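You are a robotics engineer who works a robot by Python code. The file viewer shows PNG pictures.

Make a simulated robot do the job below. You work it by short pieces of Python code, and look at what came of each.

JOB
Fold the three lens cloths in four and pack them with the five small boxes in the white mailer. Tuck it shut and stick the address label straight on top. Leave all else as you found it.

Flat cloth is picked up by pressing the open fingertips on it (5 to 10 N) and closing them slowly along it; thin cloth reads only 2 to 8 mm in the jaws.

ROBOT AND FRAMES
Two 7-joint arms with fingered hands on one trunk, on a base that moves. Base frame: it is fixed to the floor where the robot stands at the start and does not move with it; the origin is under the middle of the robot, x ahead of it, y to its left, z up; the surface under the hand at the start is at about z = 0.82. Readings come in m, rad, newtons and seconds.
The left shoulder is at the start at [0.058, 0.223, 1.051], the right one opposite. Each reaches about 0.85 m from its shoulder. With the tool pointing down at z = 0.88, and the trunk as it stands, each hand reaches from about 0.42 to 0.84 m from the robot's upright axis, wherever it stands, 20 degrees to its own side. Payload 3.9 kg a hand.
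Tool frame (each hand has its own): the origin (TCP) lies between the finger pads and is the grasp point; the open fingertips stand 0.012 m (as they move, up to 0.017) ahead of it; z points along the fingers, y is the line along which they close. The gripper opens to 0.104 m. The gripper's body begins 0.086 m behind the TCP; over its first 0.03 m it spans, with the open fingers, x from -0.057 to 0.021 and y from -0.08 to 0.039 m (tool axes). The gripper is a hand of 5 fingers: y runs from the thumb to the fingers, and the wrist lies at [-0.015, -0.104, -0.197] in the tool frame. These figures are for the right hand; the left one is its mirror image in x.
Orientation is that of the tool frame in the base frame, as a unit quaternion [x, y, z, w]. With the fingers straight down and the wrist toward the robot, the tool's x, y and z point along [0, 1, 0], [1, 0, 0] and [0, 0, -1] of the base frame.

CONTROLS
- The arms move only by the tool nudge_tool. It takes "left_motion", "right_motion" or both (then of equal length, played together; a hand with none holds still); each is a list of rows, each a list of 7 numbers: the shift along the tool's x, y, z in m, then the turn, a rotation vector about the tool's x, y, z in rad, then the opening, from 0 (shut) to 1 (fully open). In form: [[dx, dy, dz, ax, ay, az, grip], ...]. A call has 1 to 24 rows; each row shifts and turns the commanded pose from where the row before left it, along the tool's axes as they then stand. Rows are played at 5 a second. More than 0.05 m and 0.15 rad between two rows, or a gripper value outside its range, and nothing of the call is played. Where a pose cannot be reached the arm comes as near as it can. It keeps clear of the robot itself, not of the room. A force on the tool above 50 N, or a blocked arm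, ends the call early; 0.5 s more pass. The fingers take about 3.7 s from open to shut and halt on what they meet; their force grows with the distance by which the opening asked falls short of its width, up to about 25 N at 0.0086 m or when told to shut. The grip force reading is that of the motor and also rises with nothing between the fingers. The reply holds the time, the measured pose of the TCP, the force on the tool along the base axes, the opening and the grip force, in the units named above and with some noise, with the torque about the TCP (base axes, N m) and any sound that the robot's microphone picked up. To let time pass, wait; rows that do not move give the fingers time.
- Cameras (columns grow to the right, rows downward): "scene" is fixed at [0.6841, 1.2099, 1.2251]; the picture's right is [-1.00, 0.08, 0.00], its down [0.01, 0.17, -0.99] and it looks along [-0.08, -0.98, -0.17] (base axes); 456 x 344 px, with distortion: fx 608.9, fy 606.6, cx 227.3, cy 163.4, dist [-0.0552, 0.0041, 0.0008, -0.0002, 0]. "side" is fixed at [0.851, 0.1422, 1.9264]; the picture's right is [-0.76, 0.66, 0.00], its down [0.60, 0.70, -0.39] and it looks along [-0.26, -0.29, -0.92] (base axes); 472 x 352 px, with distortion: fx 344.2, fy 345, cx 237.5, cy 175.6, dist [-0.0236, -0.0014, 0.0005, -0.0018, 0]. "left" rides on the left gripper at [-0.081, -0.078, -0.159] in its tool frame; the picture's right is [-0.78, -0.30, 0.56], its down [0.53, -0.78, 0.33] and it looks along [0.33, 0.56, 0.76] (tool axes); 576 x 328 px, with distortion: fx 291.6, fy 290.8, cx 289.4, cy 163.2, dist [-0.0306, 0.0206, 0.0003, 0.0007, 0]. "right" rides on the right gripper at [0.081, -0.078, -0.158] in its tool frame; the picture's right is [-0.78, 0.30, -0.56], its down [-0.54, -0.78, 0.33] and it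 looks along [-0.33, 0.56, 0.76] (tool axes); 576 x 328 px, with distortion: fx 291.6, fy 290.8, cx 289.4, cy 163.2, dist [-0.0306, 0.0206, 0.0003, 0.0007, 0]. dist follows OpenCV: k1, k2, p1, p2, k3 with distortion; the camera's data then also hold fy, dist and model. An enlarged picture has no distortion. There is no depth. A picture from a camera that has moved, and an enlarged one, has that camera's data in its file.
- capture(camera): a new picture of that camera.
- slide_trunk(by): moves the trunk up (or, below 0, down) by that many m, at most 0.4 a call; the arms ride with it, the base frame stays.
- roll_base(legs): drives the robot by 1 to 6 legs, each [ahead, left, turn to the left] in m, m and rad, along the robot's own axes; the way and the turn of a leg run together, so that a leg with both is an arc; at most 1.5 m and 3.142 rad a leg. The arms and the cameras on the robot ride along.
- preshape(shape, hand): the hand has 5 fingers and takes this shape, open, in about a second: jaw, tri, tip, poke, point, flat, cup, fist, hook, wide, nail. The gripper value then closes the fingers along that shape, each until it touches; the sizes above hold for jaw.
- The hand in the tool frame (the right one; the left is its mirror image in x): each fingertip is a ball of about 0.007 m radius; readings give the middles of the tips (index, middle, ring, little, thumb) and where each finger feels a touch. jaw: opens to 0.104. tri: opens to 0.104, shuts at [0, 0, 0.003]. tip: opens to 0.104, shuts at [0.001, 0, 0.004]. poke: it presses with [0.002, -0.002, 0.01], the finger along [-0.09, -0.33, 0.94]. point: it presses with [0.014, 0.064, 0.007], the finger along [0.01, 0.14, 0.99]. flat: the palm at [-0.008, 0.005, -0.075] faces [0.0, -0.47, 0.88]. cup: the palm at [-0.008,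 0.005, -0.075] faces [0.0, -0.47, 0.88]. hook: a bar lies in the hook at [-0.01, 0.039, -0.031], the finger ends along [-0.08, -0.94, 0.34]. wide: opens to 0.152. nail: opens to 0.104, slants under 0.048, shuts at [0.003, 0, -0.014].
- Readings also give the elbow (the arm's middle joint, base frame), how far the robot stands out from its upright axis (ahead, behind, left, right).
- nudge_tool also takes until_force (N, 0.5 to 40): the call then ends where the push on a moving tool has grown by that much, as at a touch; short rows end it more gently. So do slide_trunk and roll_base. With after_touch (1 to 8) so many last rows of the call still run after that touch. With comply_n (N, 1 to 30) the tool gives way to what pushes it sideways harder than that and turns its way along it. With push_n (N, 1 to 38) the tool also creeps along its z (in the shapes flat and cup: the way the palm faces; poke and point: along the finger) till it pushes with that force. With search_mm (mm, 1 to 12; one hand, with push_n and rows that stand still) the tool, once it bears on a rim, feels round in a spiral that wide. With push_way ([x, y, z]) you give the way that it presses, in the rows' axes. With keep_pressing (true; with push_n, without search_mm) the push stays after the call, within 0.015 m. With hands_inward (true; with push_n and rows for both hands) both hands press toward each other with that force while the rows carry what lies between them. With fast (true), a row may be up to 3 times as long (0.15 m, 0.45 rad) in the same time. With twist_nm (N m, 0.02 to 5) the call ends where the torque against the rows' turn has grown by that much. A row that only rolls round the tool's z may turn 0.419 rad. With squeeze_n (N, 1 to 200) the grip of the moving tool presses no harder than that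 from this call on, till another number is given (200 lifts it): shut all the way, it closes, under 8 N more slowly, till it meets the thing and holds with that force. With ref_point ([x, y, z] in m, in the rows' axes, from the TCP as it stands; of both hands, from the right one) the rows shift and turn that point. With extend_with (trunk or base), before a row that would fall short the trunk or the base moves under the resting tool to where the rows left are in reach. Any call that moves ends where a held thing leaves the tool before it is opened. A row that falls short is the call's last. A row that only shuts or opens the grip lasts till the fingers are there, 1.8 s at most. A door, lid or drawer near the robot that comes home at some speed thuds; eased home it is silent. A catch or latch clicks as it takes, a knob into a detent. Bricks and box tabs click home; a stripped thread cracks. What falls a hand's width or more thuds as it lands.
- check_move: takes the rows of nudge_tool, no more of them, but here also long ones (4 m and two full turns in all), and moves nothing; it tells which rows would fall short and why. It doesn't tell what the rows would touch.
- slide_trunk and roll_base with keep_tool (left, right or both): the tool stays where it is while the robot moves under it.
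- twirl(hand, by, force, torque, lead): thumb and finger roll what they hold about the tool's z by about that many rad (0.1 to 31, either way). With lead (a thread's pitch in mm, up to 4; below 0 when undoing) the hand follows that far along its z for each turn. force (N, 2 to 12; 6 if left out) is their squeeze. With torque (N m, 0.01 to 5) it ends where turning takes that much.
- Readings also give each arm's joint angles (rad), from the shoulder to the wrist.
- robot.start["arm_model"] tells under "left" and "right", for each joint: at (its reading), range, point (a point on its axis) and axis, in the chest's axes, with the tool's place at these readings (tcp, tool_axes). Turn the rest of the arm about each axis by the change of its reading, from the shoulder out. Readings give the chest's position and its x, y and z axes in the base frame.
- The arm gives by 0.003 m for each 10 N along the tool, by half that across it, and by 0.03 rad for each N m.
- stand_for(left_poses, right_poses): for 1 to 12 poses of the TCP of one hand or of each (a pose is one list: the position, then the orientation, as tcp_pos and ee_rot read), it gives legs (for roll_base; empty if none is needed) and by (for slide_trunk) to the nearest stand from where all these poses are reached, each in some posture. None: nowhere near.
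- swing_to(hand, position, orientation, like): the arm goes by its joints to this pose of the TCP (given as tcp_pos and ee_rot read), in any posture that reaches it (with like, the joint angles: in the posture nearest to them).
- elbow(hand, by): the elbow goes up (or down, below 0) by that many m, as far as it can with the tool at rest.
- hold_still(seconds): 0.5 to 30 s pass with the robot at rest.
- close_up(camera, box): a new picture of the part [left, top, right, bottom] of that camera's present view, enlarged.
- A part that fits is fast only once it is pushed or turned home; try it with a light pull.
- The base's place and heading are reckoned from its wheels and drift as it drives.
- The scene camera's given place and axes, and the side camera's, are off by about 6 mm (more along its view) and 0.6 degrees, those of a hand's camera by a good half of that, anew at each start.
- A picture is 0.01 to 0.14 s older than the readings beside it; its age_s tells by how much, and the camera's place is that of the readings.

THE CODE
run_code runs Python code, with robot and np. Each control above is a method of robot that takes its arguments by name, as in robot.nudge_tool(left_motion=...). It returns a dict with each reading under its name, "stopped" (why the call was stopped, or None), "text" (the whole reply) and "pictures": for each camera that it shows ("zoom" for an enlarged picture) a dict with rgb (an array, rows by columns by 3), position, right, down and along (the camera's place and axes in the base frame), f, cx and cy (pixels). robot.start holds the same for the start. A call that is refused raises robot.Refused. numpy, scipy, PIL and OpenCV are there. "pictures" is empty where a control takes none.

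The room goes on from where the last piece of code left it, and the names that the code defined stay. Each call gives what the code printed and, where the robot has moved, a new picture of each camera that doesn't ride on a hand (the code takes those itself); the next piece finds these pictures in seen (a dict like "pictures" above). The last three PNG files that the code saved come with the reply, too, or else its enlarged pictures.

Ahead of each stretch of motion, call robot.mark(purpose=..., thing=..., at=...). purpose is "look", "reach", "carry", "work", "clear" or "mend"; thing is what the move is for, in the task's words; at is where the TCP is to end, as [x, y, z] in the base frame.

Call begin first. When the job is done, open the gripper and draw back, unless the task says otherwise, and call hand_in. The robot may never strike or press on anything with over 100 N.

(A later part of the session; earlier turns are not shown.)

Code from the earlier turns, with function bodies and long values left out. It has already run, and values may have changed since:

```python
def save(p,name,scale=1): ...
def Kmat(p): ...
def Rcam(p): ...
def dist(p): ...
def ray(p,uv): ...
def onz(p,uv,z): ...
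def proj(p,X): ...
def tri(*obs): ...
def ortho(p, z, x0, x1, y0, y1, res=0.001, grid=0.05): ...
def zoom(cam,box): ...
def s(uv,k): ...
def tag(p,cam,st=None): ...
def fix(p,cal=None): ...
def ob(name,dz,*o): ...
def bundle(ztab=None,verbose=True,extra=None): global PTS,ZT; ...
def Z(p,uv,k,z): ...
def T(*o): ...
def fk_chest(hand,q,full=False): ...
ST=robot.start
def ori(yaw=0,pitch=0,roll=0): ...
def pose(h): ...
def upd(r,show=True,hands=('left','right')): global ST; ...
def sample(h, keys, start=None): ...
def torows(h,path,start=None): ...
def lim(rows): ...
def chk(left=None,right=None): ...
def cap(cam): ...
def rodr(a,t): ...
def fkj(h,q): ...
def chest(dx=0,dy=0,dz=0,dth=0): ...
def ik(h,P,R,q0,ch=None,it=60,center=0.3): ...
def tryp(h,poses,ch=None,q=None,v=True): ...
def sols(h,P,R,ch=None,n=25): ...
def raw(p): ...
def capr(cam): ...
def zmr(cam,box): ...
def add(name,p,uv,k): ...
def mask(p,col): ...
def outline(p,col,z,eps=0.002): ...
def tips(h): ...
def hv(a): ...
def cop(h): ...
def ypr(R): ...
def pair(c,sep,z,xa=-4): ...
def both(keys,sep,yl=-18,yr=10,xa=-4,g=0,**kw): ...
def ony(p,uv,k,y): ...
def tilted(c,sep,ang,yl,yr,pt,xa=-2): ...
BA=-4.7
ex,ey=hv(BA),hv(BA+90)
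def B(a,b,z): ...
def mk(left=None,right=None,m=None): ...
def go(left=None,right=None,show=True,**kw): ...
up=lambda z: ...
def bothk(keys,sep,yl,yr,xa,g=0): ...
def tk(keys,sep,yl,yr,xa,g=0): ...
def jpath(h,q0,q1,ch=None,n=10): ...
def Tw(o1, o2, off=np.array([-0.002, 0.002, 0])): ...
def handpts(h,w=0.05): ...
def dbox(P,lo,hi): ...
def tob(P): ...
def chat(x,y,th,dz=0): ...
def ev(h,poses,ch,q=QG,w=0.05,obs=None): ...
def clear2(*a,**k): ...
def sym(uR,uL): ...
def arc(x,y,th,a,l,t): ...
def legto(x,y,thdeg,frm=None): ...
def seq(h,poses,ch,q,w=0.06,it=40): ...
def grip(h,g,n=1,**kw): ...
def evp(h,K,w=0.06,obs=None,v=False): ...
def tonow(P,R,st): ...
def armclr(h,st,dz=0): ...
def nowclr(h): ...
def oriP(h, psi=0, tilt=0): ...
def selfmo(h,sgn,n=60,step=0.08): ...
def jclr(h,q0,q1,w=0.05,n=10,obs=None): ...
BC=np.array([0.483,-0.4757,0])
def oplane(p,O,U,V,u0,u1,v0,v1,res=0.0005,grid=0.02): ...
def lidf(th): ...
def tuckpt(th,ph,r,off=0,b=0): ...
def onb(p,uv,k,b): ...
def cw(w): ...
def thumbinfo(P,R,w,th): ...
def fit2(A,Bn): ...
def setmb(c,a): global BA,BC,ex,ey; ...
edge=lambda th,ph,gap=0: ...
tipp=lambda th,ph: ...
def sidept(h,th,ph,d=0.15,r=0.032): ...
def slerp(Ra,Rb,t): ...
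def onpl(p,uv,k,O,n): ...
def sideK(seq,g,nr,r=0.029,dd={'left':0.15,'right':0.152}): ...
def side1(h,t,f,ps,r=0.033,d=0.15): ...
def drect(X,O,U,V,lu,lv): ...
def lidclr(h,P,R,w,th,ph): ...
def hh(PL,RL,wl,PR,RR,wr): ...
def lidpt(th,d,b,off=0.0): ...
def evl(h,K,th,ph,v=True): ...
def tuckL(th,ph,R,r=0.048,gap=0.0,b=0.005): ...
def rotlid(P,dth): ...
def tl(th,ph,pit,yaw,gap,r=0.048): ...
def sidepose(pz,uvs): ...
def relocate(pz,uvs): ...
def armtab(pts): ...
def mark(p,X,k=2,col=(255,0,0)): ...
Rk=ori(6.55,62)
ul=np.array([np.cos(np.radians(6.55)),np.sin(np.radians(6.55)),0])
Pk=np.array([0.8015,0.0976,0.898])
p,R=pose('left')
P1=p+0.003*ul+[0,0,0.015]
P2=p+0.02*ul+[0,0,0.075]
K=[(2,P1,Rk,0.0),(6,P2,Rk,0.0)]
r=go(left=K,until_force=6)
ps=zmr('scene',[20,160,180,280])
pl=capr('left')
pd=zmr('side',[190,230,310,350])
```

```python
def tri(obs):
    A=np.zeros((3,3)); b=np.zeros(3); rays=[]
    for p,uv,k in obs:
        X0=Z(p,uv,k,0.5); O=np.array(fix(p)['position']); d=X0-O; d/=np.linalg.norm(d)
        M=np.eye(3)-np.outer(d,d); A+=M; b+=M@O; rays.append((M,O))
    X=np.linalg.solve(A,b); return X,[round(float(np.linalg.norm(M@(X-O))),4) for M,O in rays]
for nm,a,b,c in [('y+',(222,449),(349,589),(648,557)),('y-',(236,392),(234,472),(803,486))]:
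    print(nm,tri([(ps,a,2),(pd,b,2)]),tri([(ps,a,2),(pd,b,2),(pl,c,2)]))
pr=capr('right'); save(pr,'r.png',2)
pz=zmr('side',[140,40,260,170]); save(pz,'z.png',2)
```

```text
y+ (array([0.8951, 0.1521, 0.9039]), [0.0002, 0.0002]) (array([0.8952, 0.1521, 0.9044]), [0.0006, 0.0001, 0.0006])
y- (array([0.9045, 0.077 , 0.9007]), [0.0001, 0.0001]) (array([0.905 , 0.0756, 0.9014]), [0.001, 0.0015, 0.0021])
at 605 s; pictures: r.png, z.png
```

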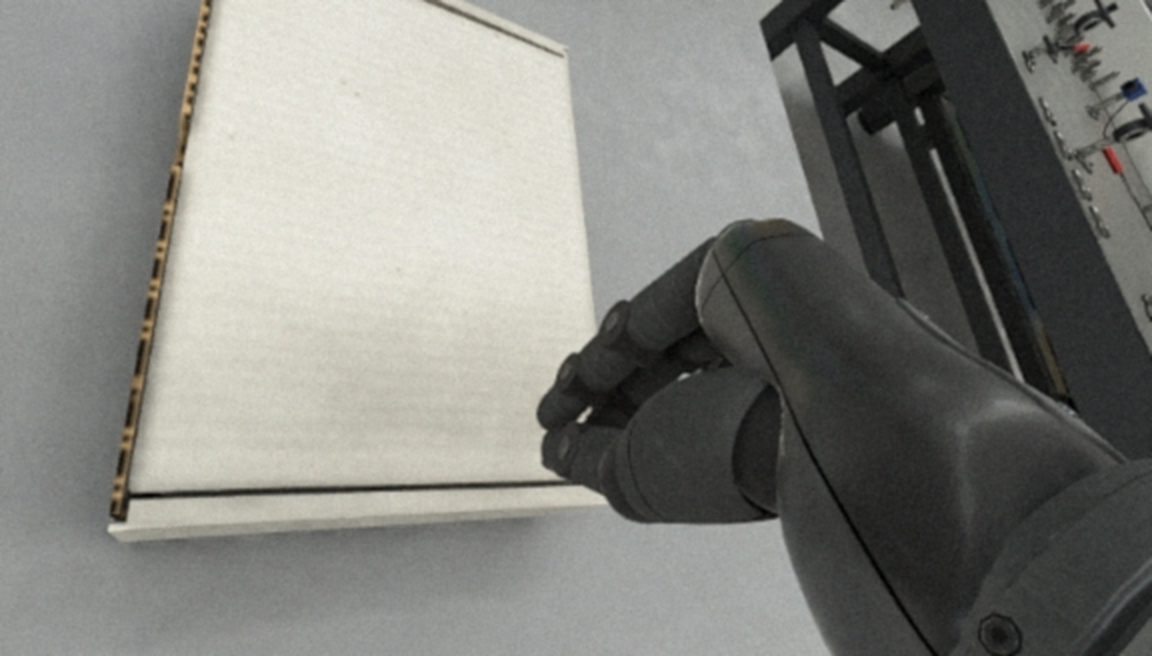

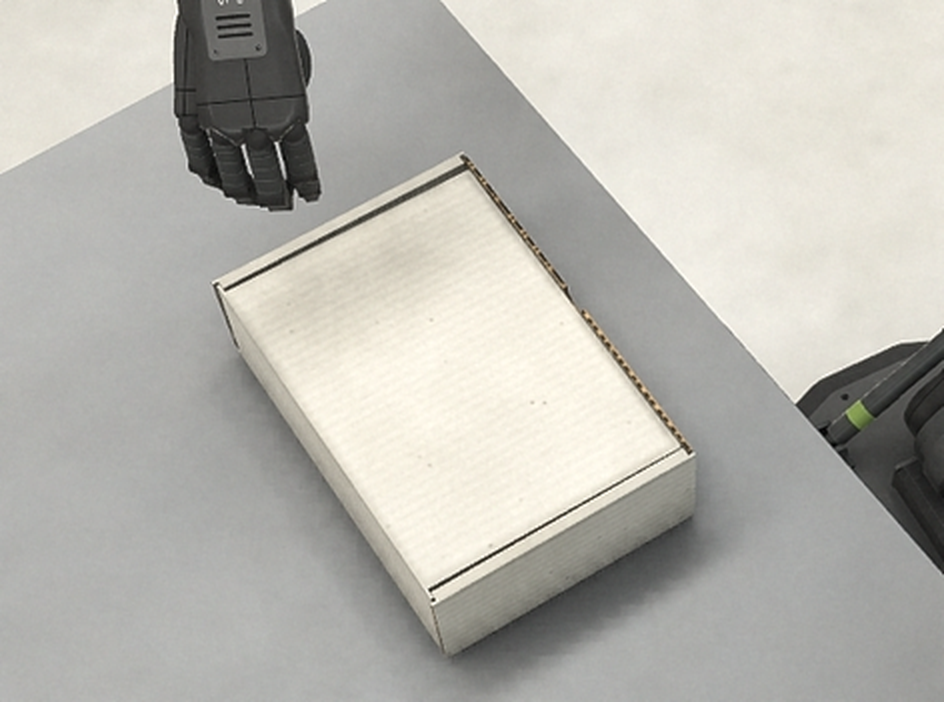

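```python
tri2=tri
def tri(*obs):
    A=np.zeros((3,3)); b=np.zeros(3); rays=[]
    for p,uv in obs:
        X0=onz(p,uv,0.5); O=np.array(p['position']); d=X0-O; d/=np.linalg.norm(d)
        M=np.eye(3)-np.outer(d,d); A+=M; b+=M@O; rays.append((M,O))
    X=np.linalg.solve(A,b); return X,[round(float(np.linalg.norm(M@(X-O))),4) for M,O in rays]
def ang(a,b): d=np.array(b)-np.array(a); return np.degrees(np.arctan2(d[1],d[0]))
print('right cam')
FR=Z(pr,(109,530),2,0.901); BLc=Z(pr,(568,47),2,0.901)
g0=Z(pr,(130,496),2,0.901); g1=Z(pr,(575,483),2,0.901)
f0=Z(pr,(112,515),2,0.901); f1=Z(pr,(203,0),2,0.901)
b0=Z(pr,(594,330),2,0.901); b1=Z(pr,(568,58),2,0.901)
print(tob(FR),tob(BLc),ang(g0,g1),ang(f0,f1)-90,ang(b0,b1)-90,BA,BC)
print('side cam')
C=[Z(pz,uv,2,0.901) for uv in [(214,283),(464,153),(695,453),(434,601)]]
print([tob(c) for c in C]); print(ang(C[1],C[0]),ang(C[2],C[3]),ang(C[1],C[2])-90,ang(C[0],C[3])-90)
```

```text
right cam
[[-0.1026 -0.1445  0.901 ]] [[0.0959 0.1402 0.901 ]] -7.690857825410597 -7.5718454301771345 -8.356090240985992 -6.914388096389468 [ 0.5172 -0.478   0.    ]
side cam
[array([[ 0.1013, -0.1404,  0.901 ]]), array([[-0.094 , -0.1402,  0.901 ]]), array([[-0.0933,  0.1471,  0.901 ]]), array([[0.1005, 0.1452, 0.901 ]])]
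-6.9804837501956865 -7.468858324292304 -7.04965461224775 -6.760678716286492
at 605 s; pictures: none, as the robot has not moved
```

```python
setmb(B(-0.003,-0.002,0)[:2],-7.6); print(BC,BA)
RL=ori(BA,62)
p,R=pose('left')
Ph=B(-0.018,-0.0016,0.985)
K=[(2,p+np.array([-0.015,-0.03,0.03]),slerp(R,RL,0.06),0.0),(14,B(-0.012,0.07,1.008),slerp(R,RL,0.9),0.0),(3,Ph,RL,0.0)]
chk(K,None); o=evp('left',K,w=0.0,v=True)
K2=K+[(3,B(-0.046,-0.0016,0.923),RL,0.0),(3,B(-0.10,-0.0016,0.935),RL,0.1),(4,B(-0.10,0.15,0.96),ori(BA-10,62),0.3)]
chk(K2,None); o=evp('left',K2,w=0.0)
PR,RR=pose('right')
print('hh',[hh(k[1],k[2],0.0,PR,RR,0.0) for k in K2])
for yw in (60,70,80,90):
    print(yw,[hh(B(-0.046,0,0.923),RL,0.01,B(a,-0.0,0.909),ori(BA+yw,0),0.0) for a in (0.045,0.035,0.02)])
```

```text
[ 0.514  -0.4796  0.    ] -7.6
  rows left 19 max step 0.048 turn 0.015
every row is in reach
left fingertips at the last pose, as now bent (base frame): [[0.502, -0.486, 0.989], [0.503, -0.468, 0.989], [0.501, -0.453, 0.988], [0.493, -0.437, 0.994], [0.495, -0.479, 0.98]]
[0.814 0.087 0.993] 0.0 0.58 (0.324, 0.324, 0.375) [0.29 0.1  1.03]
[0.806 0.07  1.004] 0.0 0.79 (0.312, 0.312, 0.37) [0.28 0.1  1.03]
[0.793 0.049 1.004] 0.0 0.9 (0.292, 0.292, 0.355) [0.27 0.11 1.03]
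[0.777 0.023 1.005] 0.0 1.0 (0.268, 0.268, 0.331) [0.27 0.11 1.03]
[ 0.756 -0.008  1.006] 0.0 0.99 (0.24, 0.24, 0.303) [0.26 0.12 1.03]
[ 0.733 -0.041  1.006] 0.0 0.86 (0.21, 0.21, 0.271) [0.25 0.12 1.03]
[ 0.708 -0.078  1.007] 0.0 0.73 (0.178, 0.178, 0.238) [0.25 0.12 1.02]
[ 0.681 -0.116  1.007] 0.0 0.61 (0.147, 0.147, 0.203) [0.25 0.11 1.01]
[ 0.654 -0.156  1.007] 0.0 0.51 (0.118, 0.118, 0.17) [0.25 0.1  1.  ]
[ 0.627 -0.196  1.007] 0.0 0.43 (0.096, 0.096, 0.142) [0.25 0.08 0.98]
[ 0.601 -0.236  1.008] 0.0 0.37 (0.087, 0.087, 0.122) [0.26 0.06 0.95]
[ 0.577 -0.275  1.008] 0.0 0.34 (0.091, 0.091, 0.111) [0.26 0.03 0.93]
[ 0.555 -0.312  1.008] 0.0 0.33 (0.085, 0.085, 0.111) [ 0.26 -0.    0.91]
[ 0.536 -0.348  1.008] 0.0 0.35 (0.086, 0.086, 0.119) [ 0.26 -0.04  0.9 ]
[ 0.521 -0.38   1.008] 0.0 0.38 (0.087, 0.089, 0.125) [ 0.25 -0.07  0.89]
[ 0.511 -0.409  1.008] 0.0 0.42 (0.087, 0.089, 0.128) [ 0.25 -0.1   0.88]
[ 0.505 -0.434  1.004] 0.0 0.48 (0.083, 0.085, 0.128) [ 0.25 -0.12  0.88]
[ 0.499 -0.457  0.995] 0.0 0.53 (0.074, 0.076, 0.127) [ 0.24 -0.14  0.88]
[ 0.496 -0.479  0.985] 0.0 0.48 (0.064, 0.066, 0.123) [ 0.24 -0.15  0.88]
rows 19 err 0.000 marg 0.33 clr [0.064 0.066 0.111]
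  rows left 29 max step 0.057 turn 0.044
every row is in reach
left fingertips at the last pose, as now bent (base frame): [[0.439, -0.326, 0.963], [0.444, -0.309, 0.963], [0.444, -0.293, 0.962], [0.439, -0.276, 0.968], [0.434, -0.318, 0.954]]
rows 36 err 0.000 marg 0.13 clr [0.002 0.002 0.109]
hh [0.525, 0.147, 0.085, 0.117, 0.15, 0.258]
60 [0.053, 0.044, 0.03]
70 [0.058, 0.049, 0.035]
80 [0.063, 0.053, 0.039]
90 [0.061, 0.051, 0.036]
at 605 s; pictures: scene, side
```

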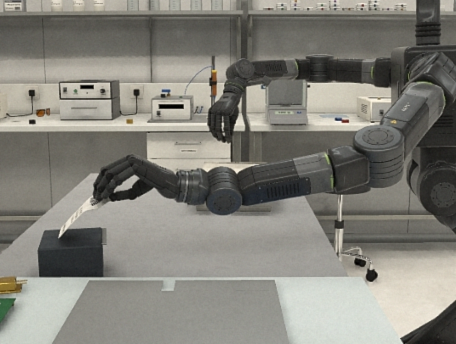

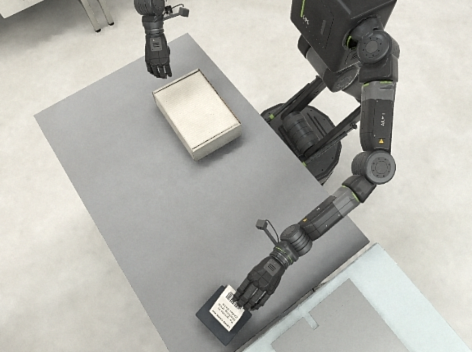

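```python
K=[(2,p+np.array([-0.012,-0.025,0.028]),slerp(R,RL,0.05),0.0),(17,B(-0.012,0.06,1.008),slerp(R,RL,0.92),0.0),(4,Ph,RL,0.0)]
robot.mark(purpose='carry',thing='address label to the lid of the white mailer',at=[float(x) for x in B(-0.046,-0.0016,0.923)])
r=go(left=K)
print(ST['left_elbow'],ST['left_joint angles'],ypr(pose('left')[1]))
pr=capr('right'); save(pr,'r.png',2)
pl=capr('left'); save(pl,'l.png',2)
pz=zmr('side',[140,40,260,170]); save(pz,'z.png',2)
```

```text
t 610.9 stopped: None
  > left_touch: [[-0.0061, 0.0002, 0.0031], [0.0079, -0.0003, 0.003], -, -, [-0.0003, -0.0001, 0.0029]]
  > left joints allow a turn about the tool's z of: [4.538, -0.873]
   left [ 0.4962 -0.4789  0.9861] F [-0.8, 0.2, -0.6] w 0.0001 gf 5.3
[0.285, -0.143, 0.904] [0.649, 0.148, -1.243, 1.897, -1.044, -1.47, 1.25] [-7.45 61.92  0.12]
at 611 s; pictures: scene, side, r.png, l.png, z.png
```

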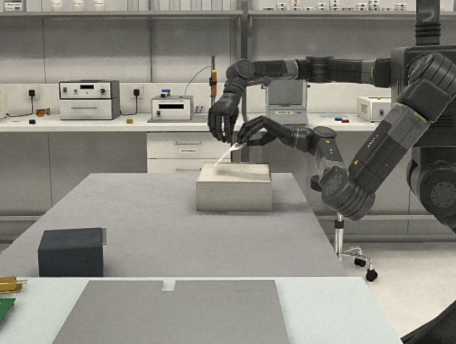

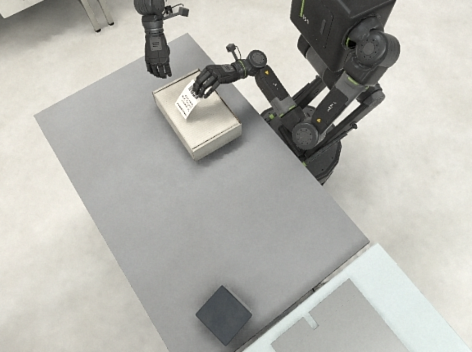

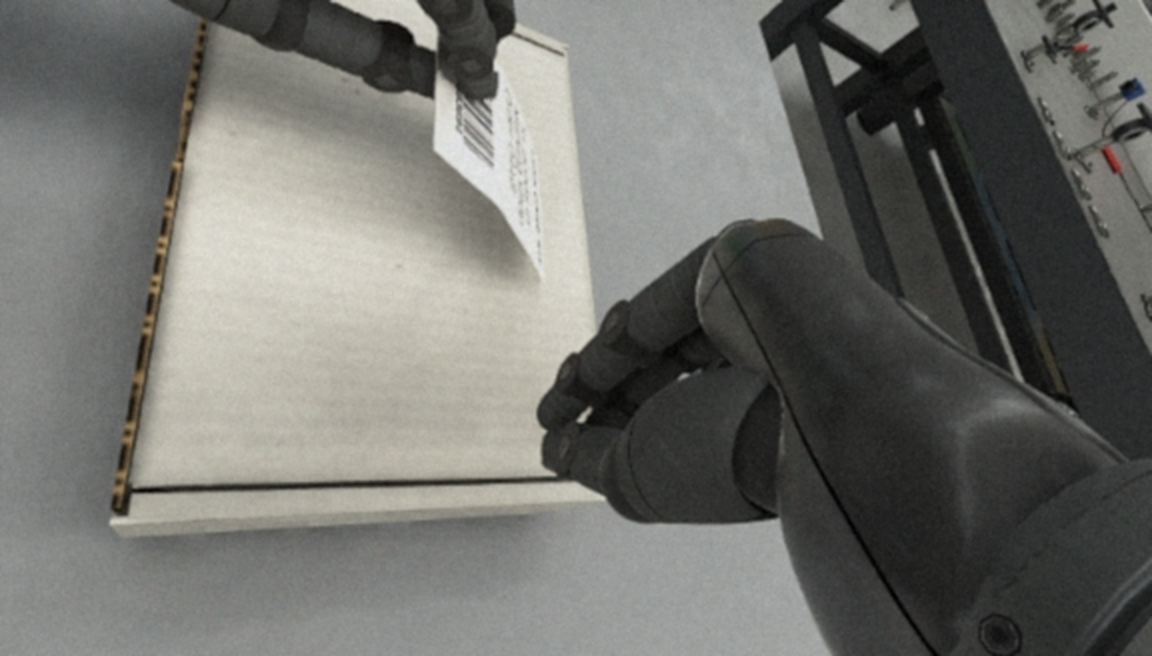

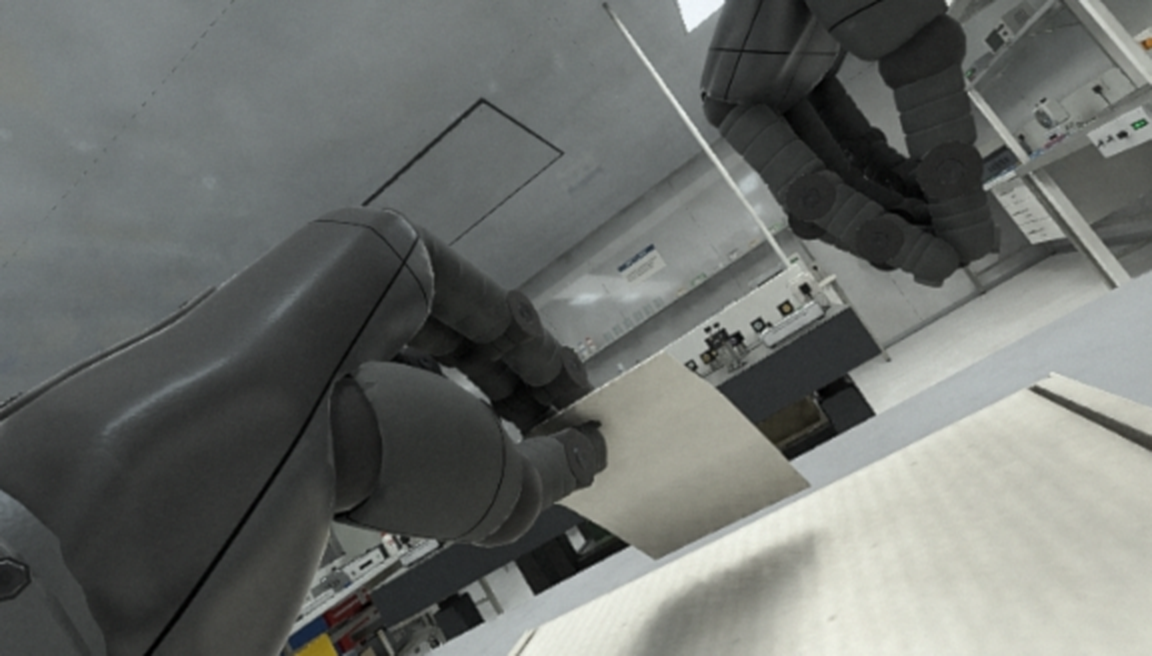

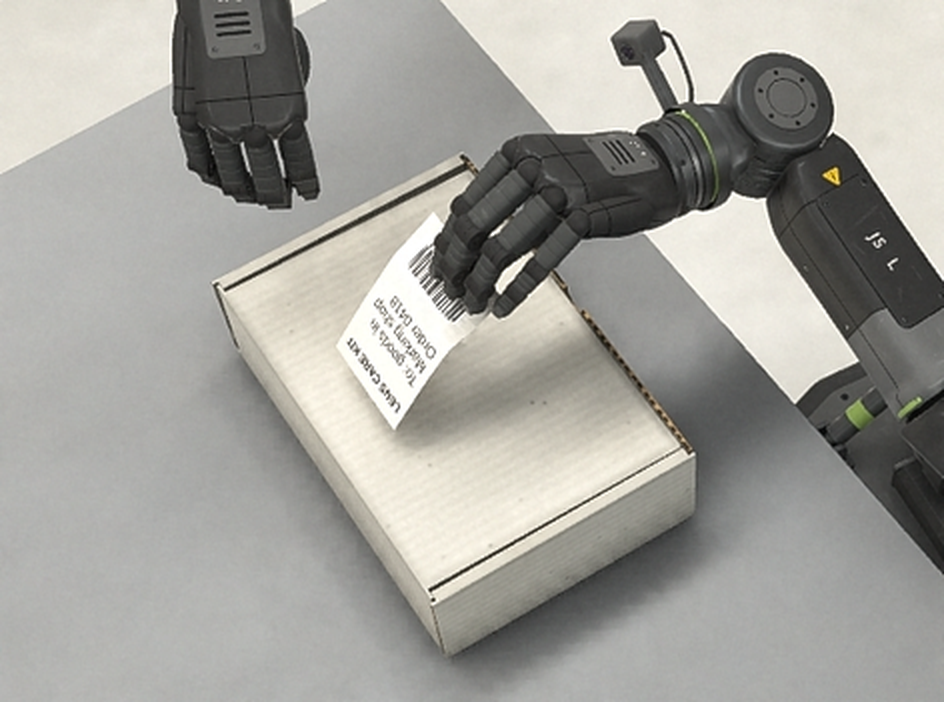

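```python
A1=T((pl,(809,485),2),(pr,(543,281),2)); print('y-',tob(A1[0]),A1[1])
A2=T((pl,(809,485),2),(pz,(337,346),2)); A3=T((pl,(654,559),2),(pz,(396,429),2)); print(tob(A2[0]),A2[1],tob(A3[0]),A3[1],ang(A2[0],A3[0])-90)
zz=A1[0][2]
e0=Z(pz,(337,346),2,zz); e1=Z(pz,(396,429),2,zz+0.002); print('side cam far edge',ang(e0,e1)-90,np.linalg.norm(e1-e0),'box in side cam -6.9')
pdd=capr('side')
t0=Z(pdd,(187,34),1,0.82); t1=Z(pdd,(369,241),1,0.82); print('table edge',t0,t1)
Pl=B(-0.046,-0.0016,0.923)
K=[(2,B(-0.019,-0.0016,0.965),RL,0.0),(2,B(-0.034,-0.0016,0.945),RL,0.0),(2,Pl,RL,0.0)]
chk(K,None); o=evp('left',K,w=0.0,v=True)
```

```text
y- [[ 0.054  -0.0414  0.9169]] [0.0006, 0.0006]
[[ 0.0637 -0.0393  0.9144]] [0.0, 0.0] [[0.0624 0.0385 0.9162]] [0.0013, 0.0013] -6.671598890358922
side cam far edge -7.072775949428987 0.07647137735974512 box in side cam -6.9
table edge [ 0.2977 -0.8378  0.82  ] [0.3808 0.2458 0.82  ]
  rows left 6 max step 0.013 turn 0.002
every row is in reach
left fingertips at the last pose, as now bent (base frame): [[0.473, -0.482, 0.925], [0.476, -0.466, 0.925], [0.473, -0.449, 0.924], [0.465, -0.433, 0.93], [0.468, -0.477, 0.916]]
[ 0.496 -0.479  0.975] 0.0 0.55 (0.054, 0.057, 0.116) [ 0.28 -0.14  0.9 ]
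[ 0.495 -0.479  0.965] 0.0 0.55 (0.044, 0.046, 0.115) [ 0.27 -0.14  0.89]
[ 0.489 -0.478  0.955] 0.0 0.55 (0.034, 0.037, 0.117) [ 0.26 -0.14  0.89]
[ 0.48  -0.477  0.945] 0.0 0.54 (0.024, 0.027, 0.123) [ 0.25 -0.14  0.88]
[ 0.474 -0.476  0.934] 0.0 0.54 (0.013, 0.015, 0.127) [ 0.24 -0.14  0.87]
[ 0.468 -0.475  0.923] 0.0 0.54 (0.002, 0.002, 0.13) [ 0.23 -0.13  0.87]
rows 6 err 0.000 marg 0.54 clr [0.002 0.002 0.115]
at 611 s; pictures: scene, side
```

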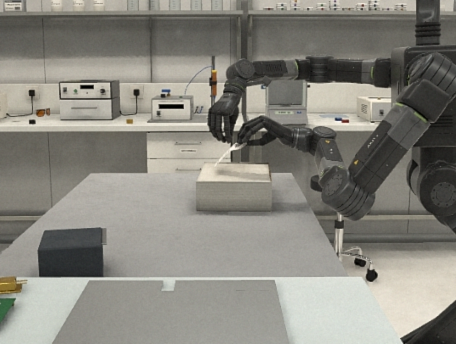

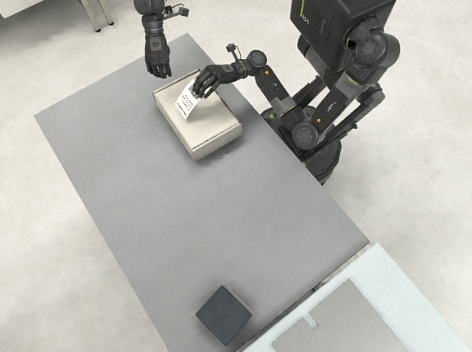

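```python
Pl=B(-0.041,-0.0005,0.924)
K=[(2,B(-0.018,-0.0005,0.967),RL,0.0),(1,B(-0.026,-0.0005,0.956),RL,0.0),(1,B(-0.0325,-0.0005,0.945),RL,0.0),(2,Pl,RL,0.0)]
r=go(left=K,until_force=4)
print(ST['left_elbow'],ST['left_joint angles'],ypr(pose('left')[1]),tob(pose('left')[0]))
pr=capr('right'); save(pr,'r.png',2)
pl=capr('left'); save(pl,'l.png',2)
pz=zmr('side',[140,40,260,170]); save(pz,'z.png',2)
```

```text
t 614.2 stopped: None
  > left_touch: [[-0.0056, -0.0008, 0.0025], [0.0076, 0.0002, 0.0034], -, -, [-0.0002, -0.0001, 0.003]]
  > left joints allow a turn about the tool's z of: [4.189, -0.873]
   left [ 0.4739 -0.4754  0.9237] F [-1.2, 0.6, -0.1] w 0.0001 gf 5.6
[0.264, -0.128, 0.89] [0.567, 0.18, -1.342, 1.81, -1.164, -1.477, 1.417] [-7.98 62.39  0.19] [[-0.0403 -0.0011  0.9237]]
at 614 s; pictures: scene, side, r.png, l.png, z.png
```

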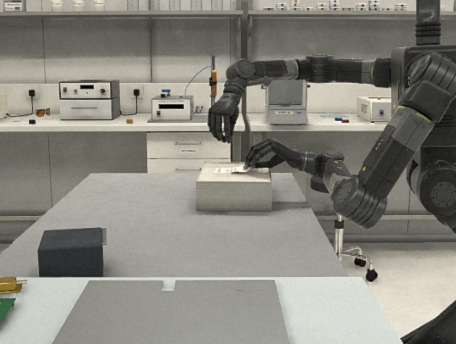

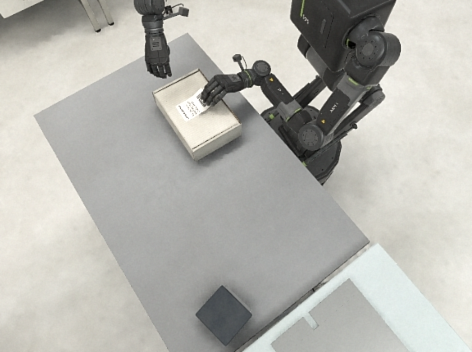

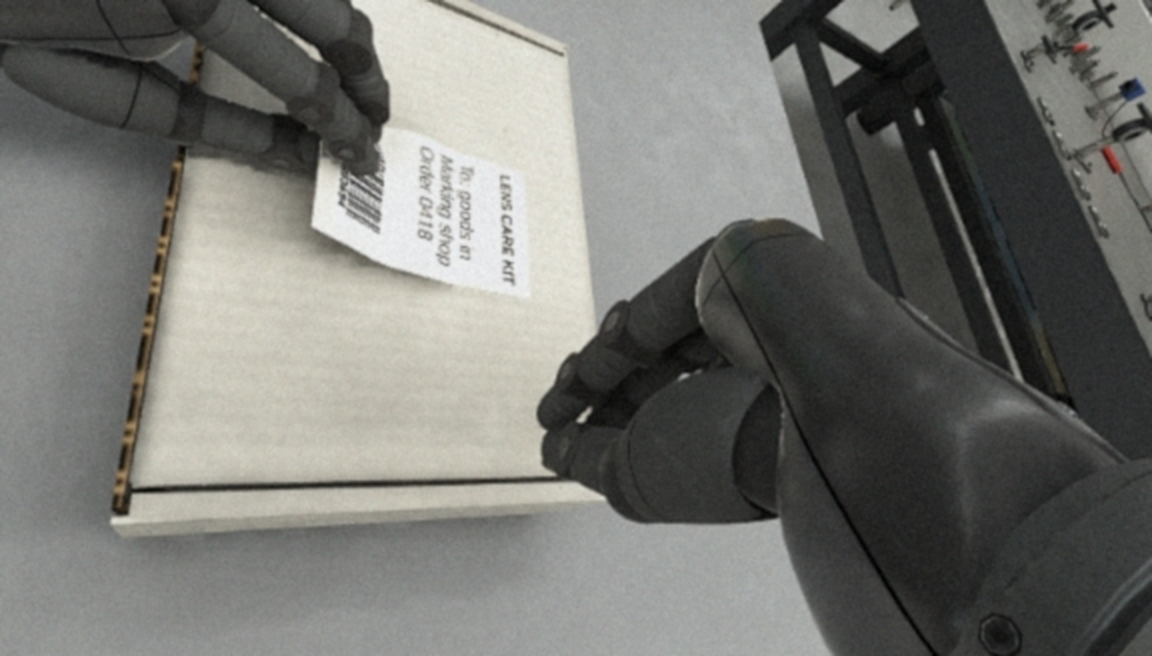

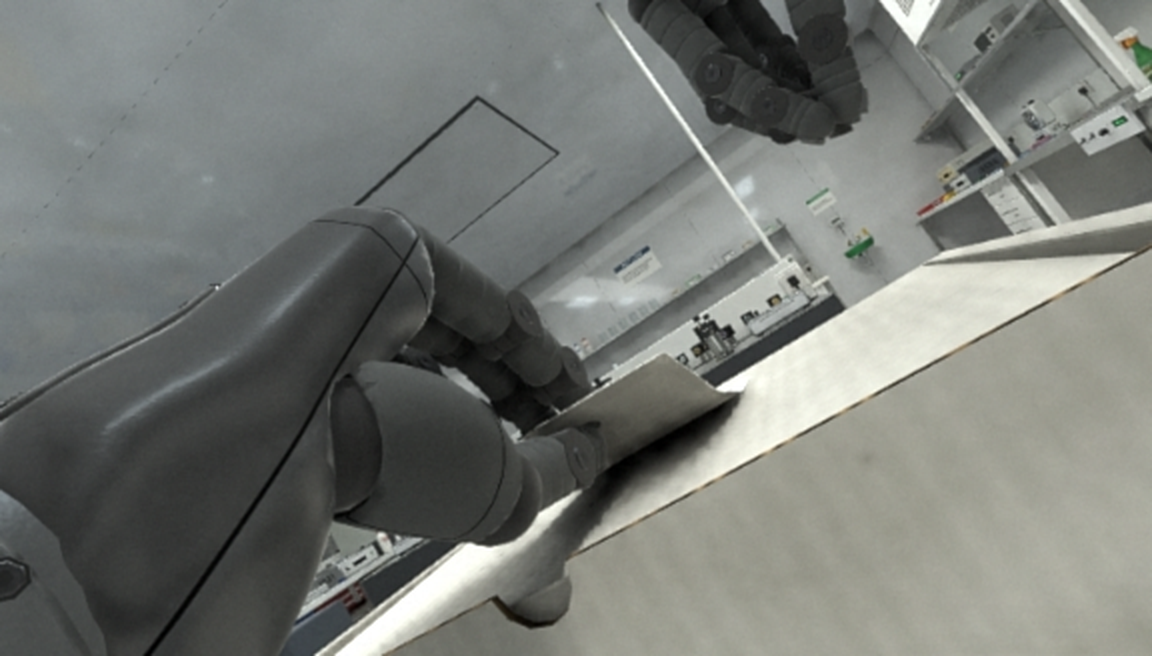

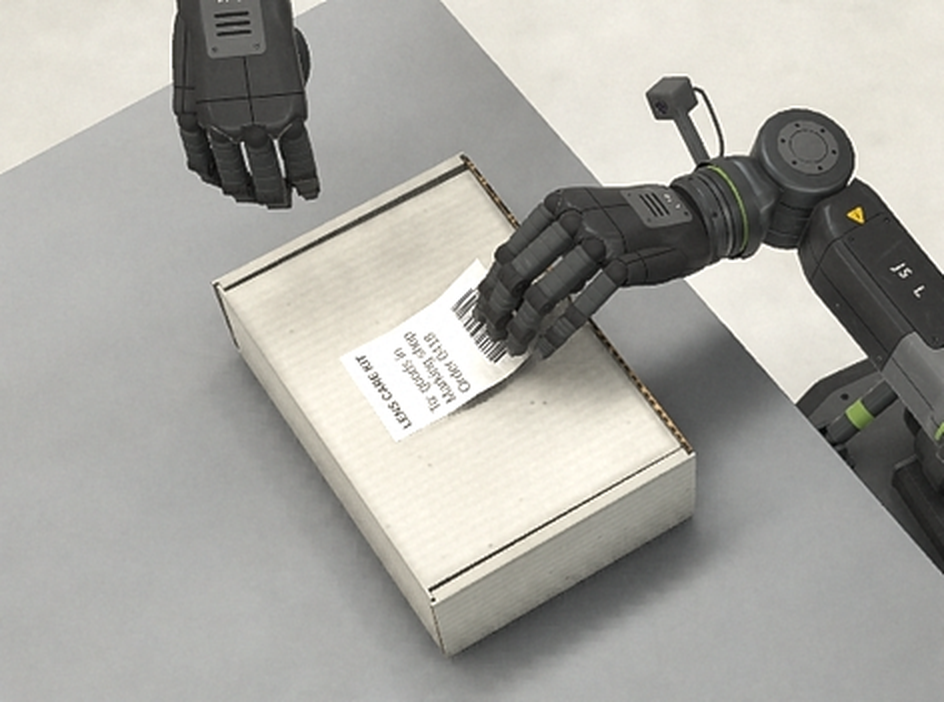

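```python
e0=Z(pz,(340,357),2,0.8995); e1=Z(pz,(396,441),2,0.8995); print('side',tob(e0),tob(e1),ang(e0,e1)-90,'box -6.9')
r0=Z(pr,(530,297),2,0.8995); r1=Z(pr,(525,170),2,0.8995); r2=Z(pr,(452,286),2,0.8995); print('right',tob(r0),tob(r1),tob(r2),ang(r0,r1)-90,ang(r2,r0))
b0=Z(pr,(594,330),2,0.901); b1=Z(pr,(567,58),2,0.901); print('back edge',ang(b0,b1)-90)
RRp=ori(BA+75,0)
PR,RR=pose('right')
Pp=B(0.037,-0.003,0.917)
K=[(3,B(0.037,-0.04,0.94),slerp(RR,RRp,0.8),0.0),(2,Pp,RRp,0.0)]
chk(None,K+[(1,Pp-[0,0,0.012],RRp,0.0)]); o=evp('right',K,w=0.0)
PLn,RLn=pose('left'); print([hh(PLn,RLn,0.0,k[1],k[2],0.0) for k in K])
for yw in (75,90):
    Rr=ori(BA+yw,0)
    chk(None,[(4,B(0.04,0,0.91),Rr,0.0),(2,B(0.045,0.035,0.91),Rr,0.0),(2,B(-0.05,0.035,0.91),Rr,0.0),(2,B(-0.05,-0.04,0.91),Rr,0.0)])
```

```text
side [[ 0.0634 -0.041   0.8995]] [[0.0642 0.0347 0.8995]] -8.238024121418789 box -6.9
right [[ 0.0565 -0.0434  0.8995]] [[0.0589 0.0342 0.8995]] [[ 0.0147 -0.0445  0.8995]] -9.367245604586273 -6.139392981909185
back edge -8.210127191284826
  rows right 6 max step 0.037 turn 0.057
every row is in reach
right fingertips at the last pose, as now bent (base frame): [[0.547, -0.478, 0.901], [0.562, -0.486, 0.901], [0.577, -0.493, 0.905], [0.592, -0.497, 0.917], [0.548, -0.49, 0.902]]
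rows 5 err 0.000 marg 0.81 clr [0.003 0.023 0.17 ]
[0.058, 0.053]
  rows right 10 max step 0.052 turn 0.053
every row is in reach
right fingertips at the last pose, as now bent (base frame): [[0.456, -0.504, 0.906], [0.471, -0.511, 0.906], [0.486, -0.518, 0.91], [0.501, -0.522, 0.922], [0.457, -0.515, 0.907]]
  rows right 10 max step 0.052 turn 0.119
every row is in reach
right fingertips at the last pose, as now bent (base frame): [[0.454, -0.505, 0.906], [0.47, -0.508, 0.906], [0.487, -0.511, 0.91], [0.502, -0.511, 0.922], [0.458, -0.515, 0.907]]
at 614 s; pictures: scene, side
```

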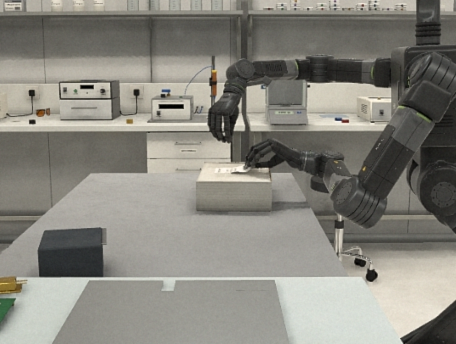

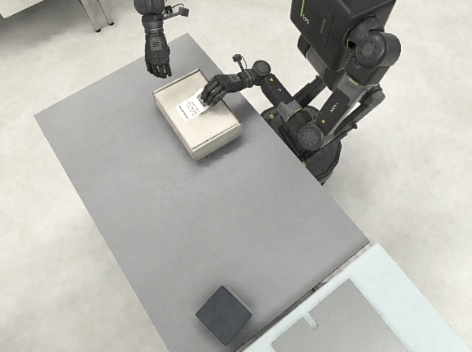

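```python
import cv2
pz2=zmr('side',[160,65,240,165])
print(pz2['rgb'].shape)
pz3=zmr('side',[170,80,230,130])
save(pz3,'z3.png',2)
pr2=zmr('right',[190,10,330,200]); save(pr2,'r2.png',2)
```

```text
(351, 472, 3)
at 614 s; pictures: z3.png, r2.png
```

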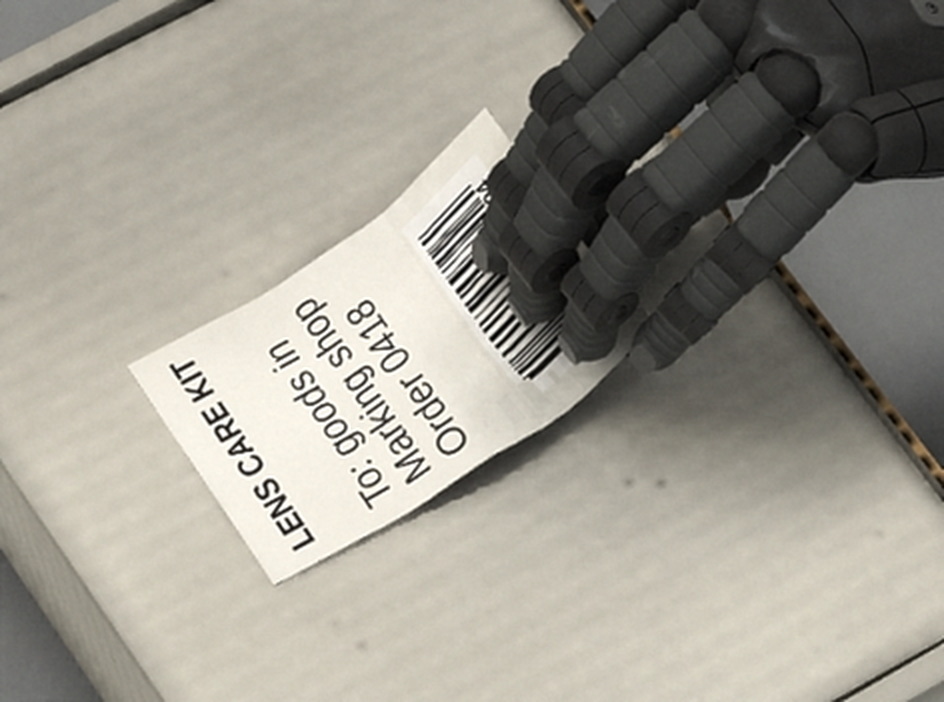

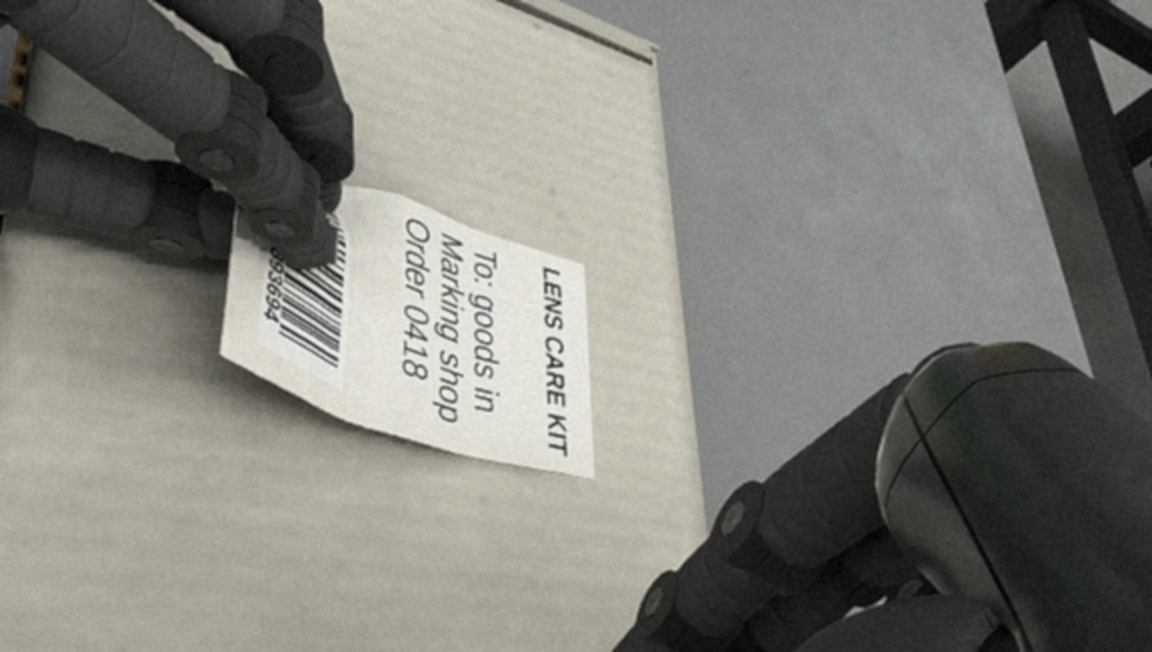

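```python
e0=Z(pz3,(127,365),2,0.9); e1=Z(pz3,(274,584),2,0.9); print('side label',ang(e0,e1)-90,np.linalg.norm(e1-e0))
b0=Z(pz3,(0,461),2,0.9); b1=Z(pz3,(163,700),2,0.9); print('side back edge',ang(b0,b1)-90)
r0=Z(pr2,(595,478),2,0.9); r1=Z(pr2,(583,264),2,0.9); print('right label',ang(r0,r1)-90,np.linalg.norm(r1-r0),tob(r0),tob(r1))
b0=Z(pr2,(706,535),2,0.9); b1=Z(pr2,(657,70),2,0.9); print('right back edge',ang(b0,b1)-90)
```

```text
side label -8.0718480207519 0.07592547786442908
side back edge -7.0892451371241805
right label -8.441916493583236 0.0758297279974182 [[ 0.0566 -0.0442  0.9   ]] [[0.0577 0.0317 0.9   ]]
right back edge -7.863718270499035
at 614 s; pictures: none, as the robot has not moved
```

```python
RRp=ori(BA+90,0)
PR,RR=pose('right')
Pp=B(0.038,-0.004,0.916)
K=[(4,B(0.038,-0.03,0.936),slerp(RR,RRp,0.85),0.0),(2,Pp,RRp,0.0)]
robot.mark(purpose='reach',thing='address label: its far end on the lid',at=[float(x) for x in B(0.038,-0.004,0.909)])
r=go(right=K)
robot.mark(purpose='work',thing='address label: press its far end onto the lid',at=[float(x) for x in B(0.038,-0.004,0.908)])
r=upd(robot.nudge_tool(right_motion=[[0,0,0,0,0,0,0]]*5,push_n=5,keep_pressing=True))
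print(tob(pose('right')[0]),ST['right_mean force'])
pr=capr('right'); save(pr,'r.png',2)
pl=capr('left'); save(pl,'l.png',2)
pz=zmr('side',[140,40,260,170]); save(pz,'z.png',2)
```

```text
t 615.8 stopped: None
  > left_touch: [[-0.0054, 0.0001, 0.0033], [0.0077, 0.0003, 0.0038], -, -, [-0.0011, -0.0002, 0.0031]]
  > right joints allow a turn about the tool's z of: [3.491, -0.698]
   right [ 0.5507 -0.4871  0.9157] F [0.1, -0.1, -0.2] w 0.0 gf 3.2
t 617.2 stopped: None
  > left_touch: [[-0.0063, -0.0001, 0.0029], [0.008, -0.0006, 0.0033], -, -, [-0.0013, -0.0008, 0.0029]]
  > right joints allow a turn about the tool's z of: [3.491, -0.698]
   left [ 0.4738 -0.4747  0.9237] F [-1.0, 0.2, -0.1] w 0.0 gf 5.7
   right [ 0.5511 -0.4872  0.9119] F [-0.4, 0.8, 4.7] w 0.0 gf 7.6
[[ 0.0378 -0.0026  0.9119]] [-0.31, 0.04, 2.68]
at 617 s; pictures: scene, side, r.png, l.png, z.png
```

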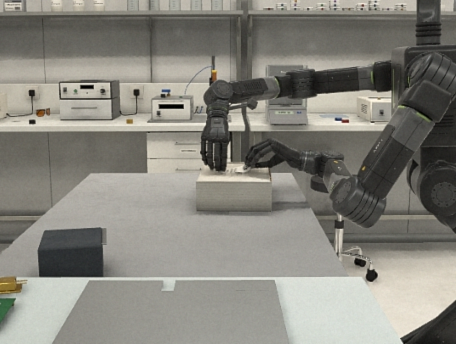

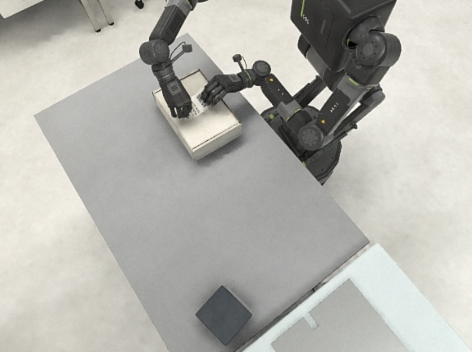

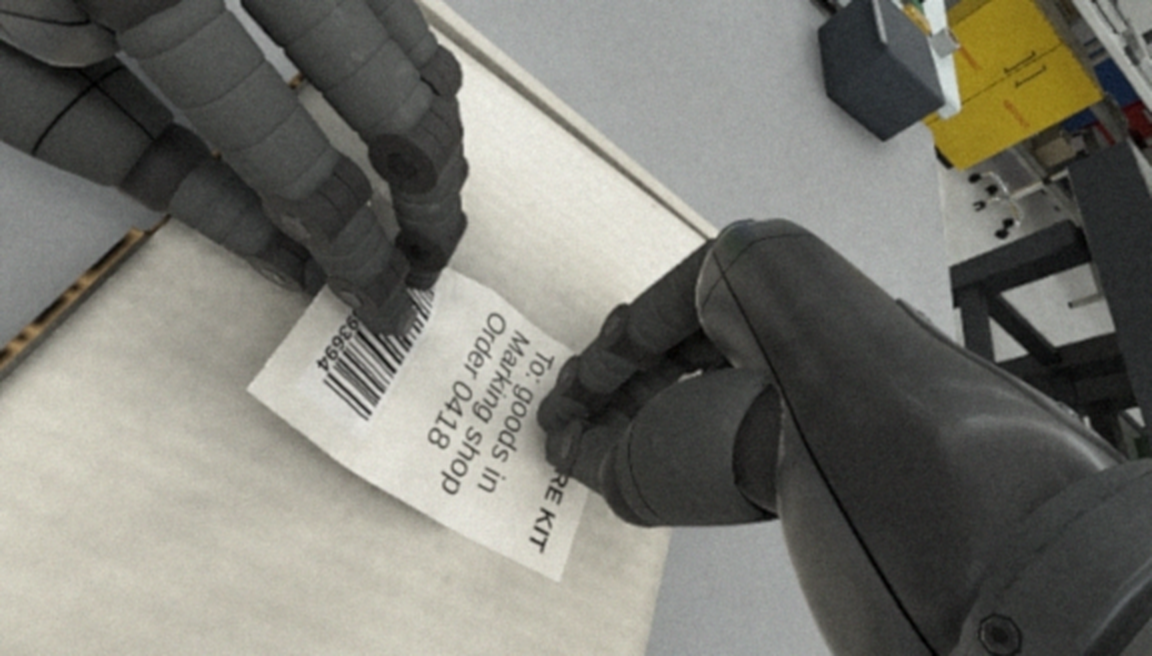

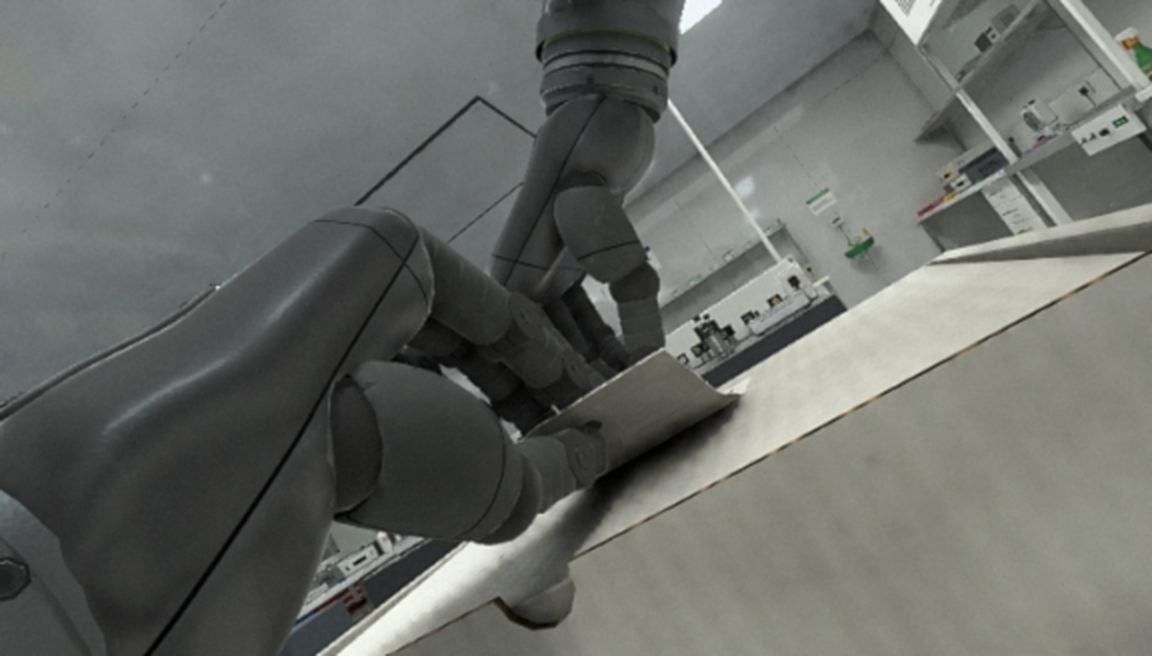

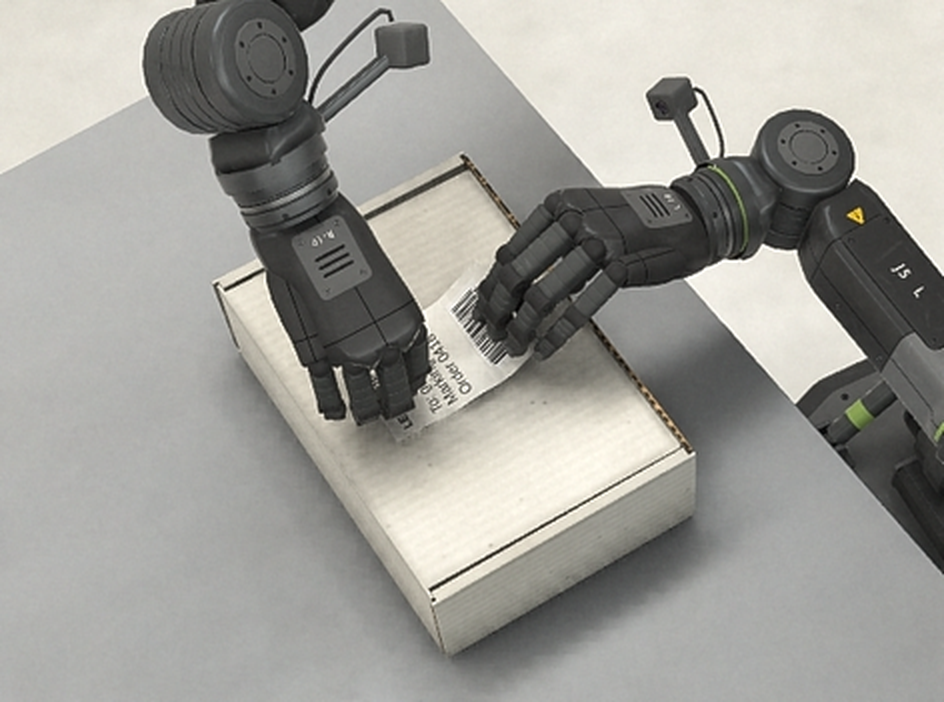

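```python
p,R=pose('left')
K=[(3,p+np.array([0,0,0.005])-0.001*ex,R,0.13),(4,B(-0.075,-0.001,0.931),R,0.13)]
chk(K,None); o=evp('left',K,w=0.0135)
robot.mark(purpose='clear',thing='address label: let go of its near end',at=[float(x) for x in K[-1][1]])
r=go(left=K)
print(ST['right_ft_force'],ST['left_elbow'])
pr=capr('right'); save(pr,'r.png',2)
pl=capr('left'); save(pl,'l.png',2)
pz=zmr('side',[140,40,260,170]); save(pz,'z.png',2)
```

```text
rows left 7 max step 0.012 turn 0.000
every row is in reach
left fingertips at the last pose, as now bent (base frame): [[0.445, -0.478, 0.933], [0.446, -0.461, 0.934], [0.444, -0.445, 0.932], [0.436, -0.429, 0.938], [0.439, -0.472, 0.924]]
rows 7 err 0.000 marg 0.53 clr [0.    0.002 0.125]
t 619.9 stopped: None
  > left_touch: [-, -, -, -, [-0.0003, -0.0069, 0.0009]]
  > left joints allow a turn about the tool's z of: [4.712, -0.698]
   left [ 0.4397 -0.4714  0.9305] F [-0.7, 0.2, -0.5] w 0.0144 gf 0.1
[-0.5, -0.6, 5.8] [0.249, -0.128, 0.882]
at 620 s; pictures: scene, side, r.png, l.png, z.png
```

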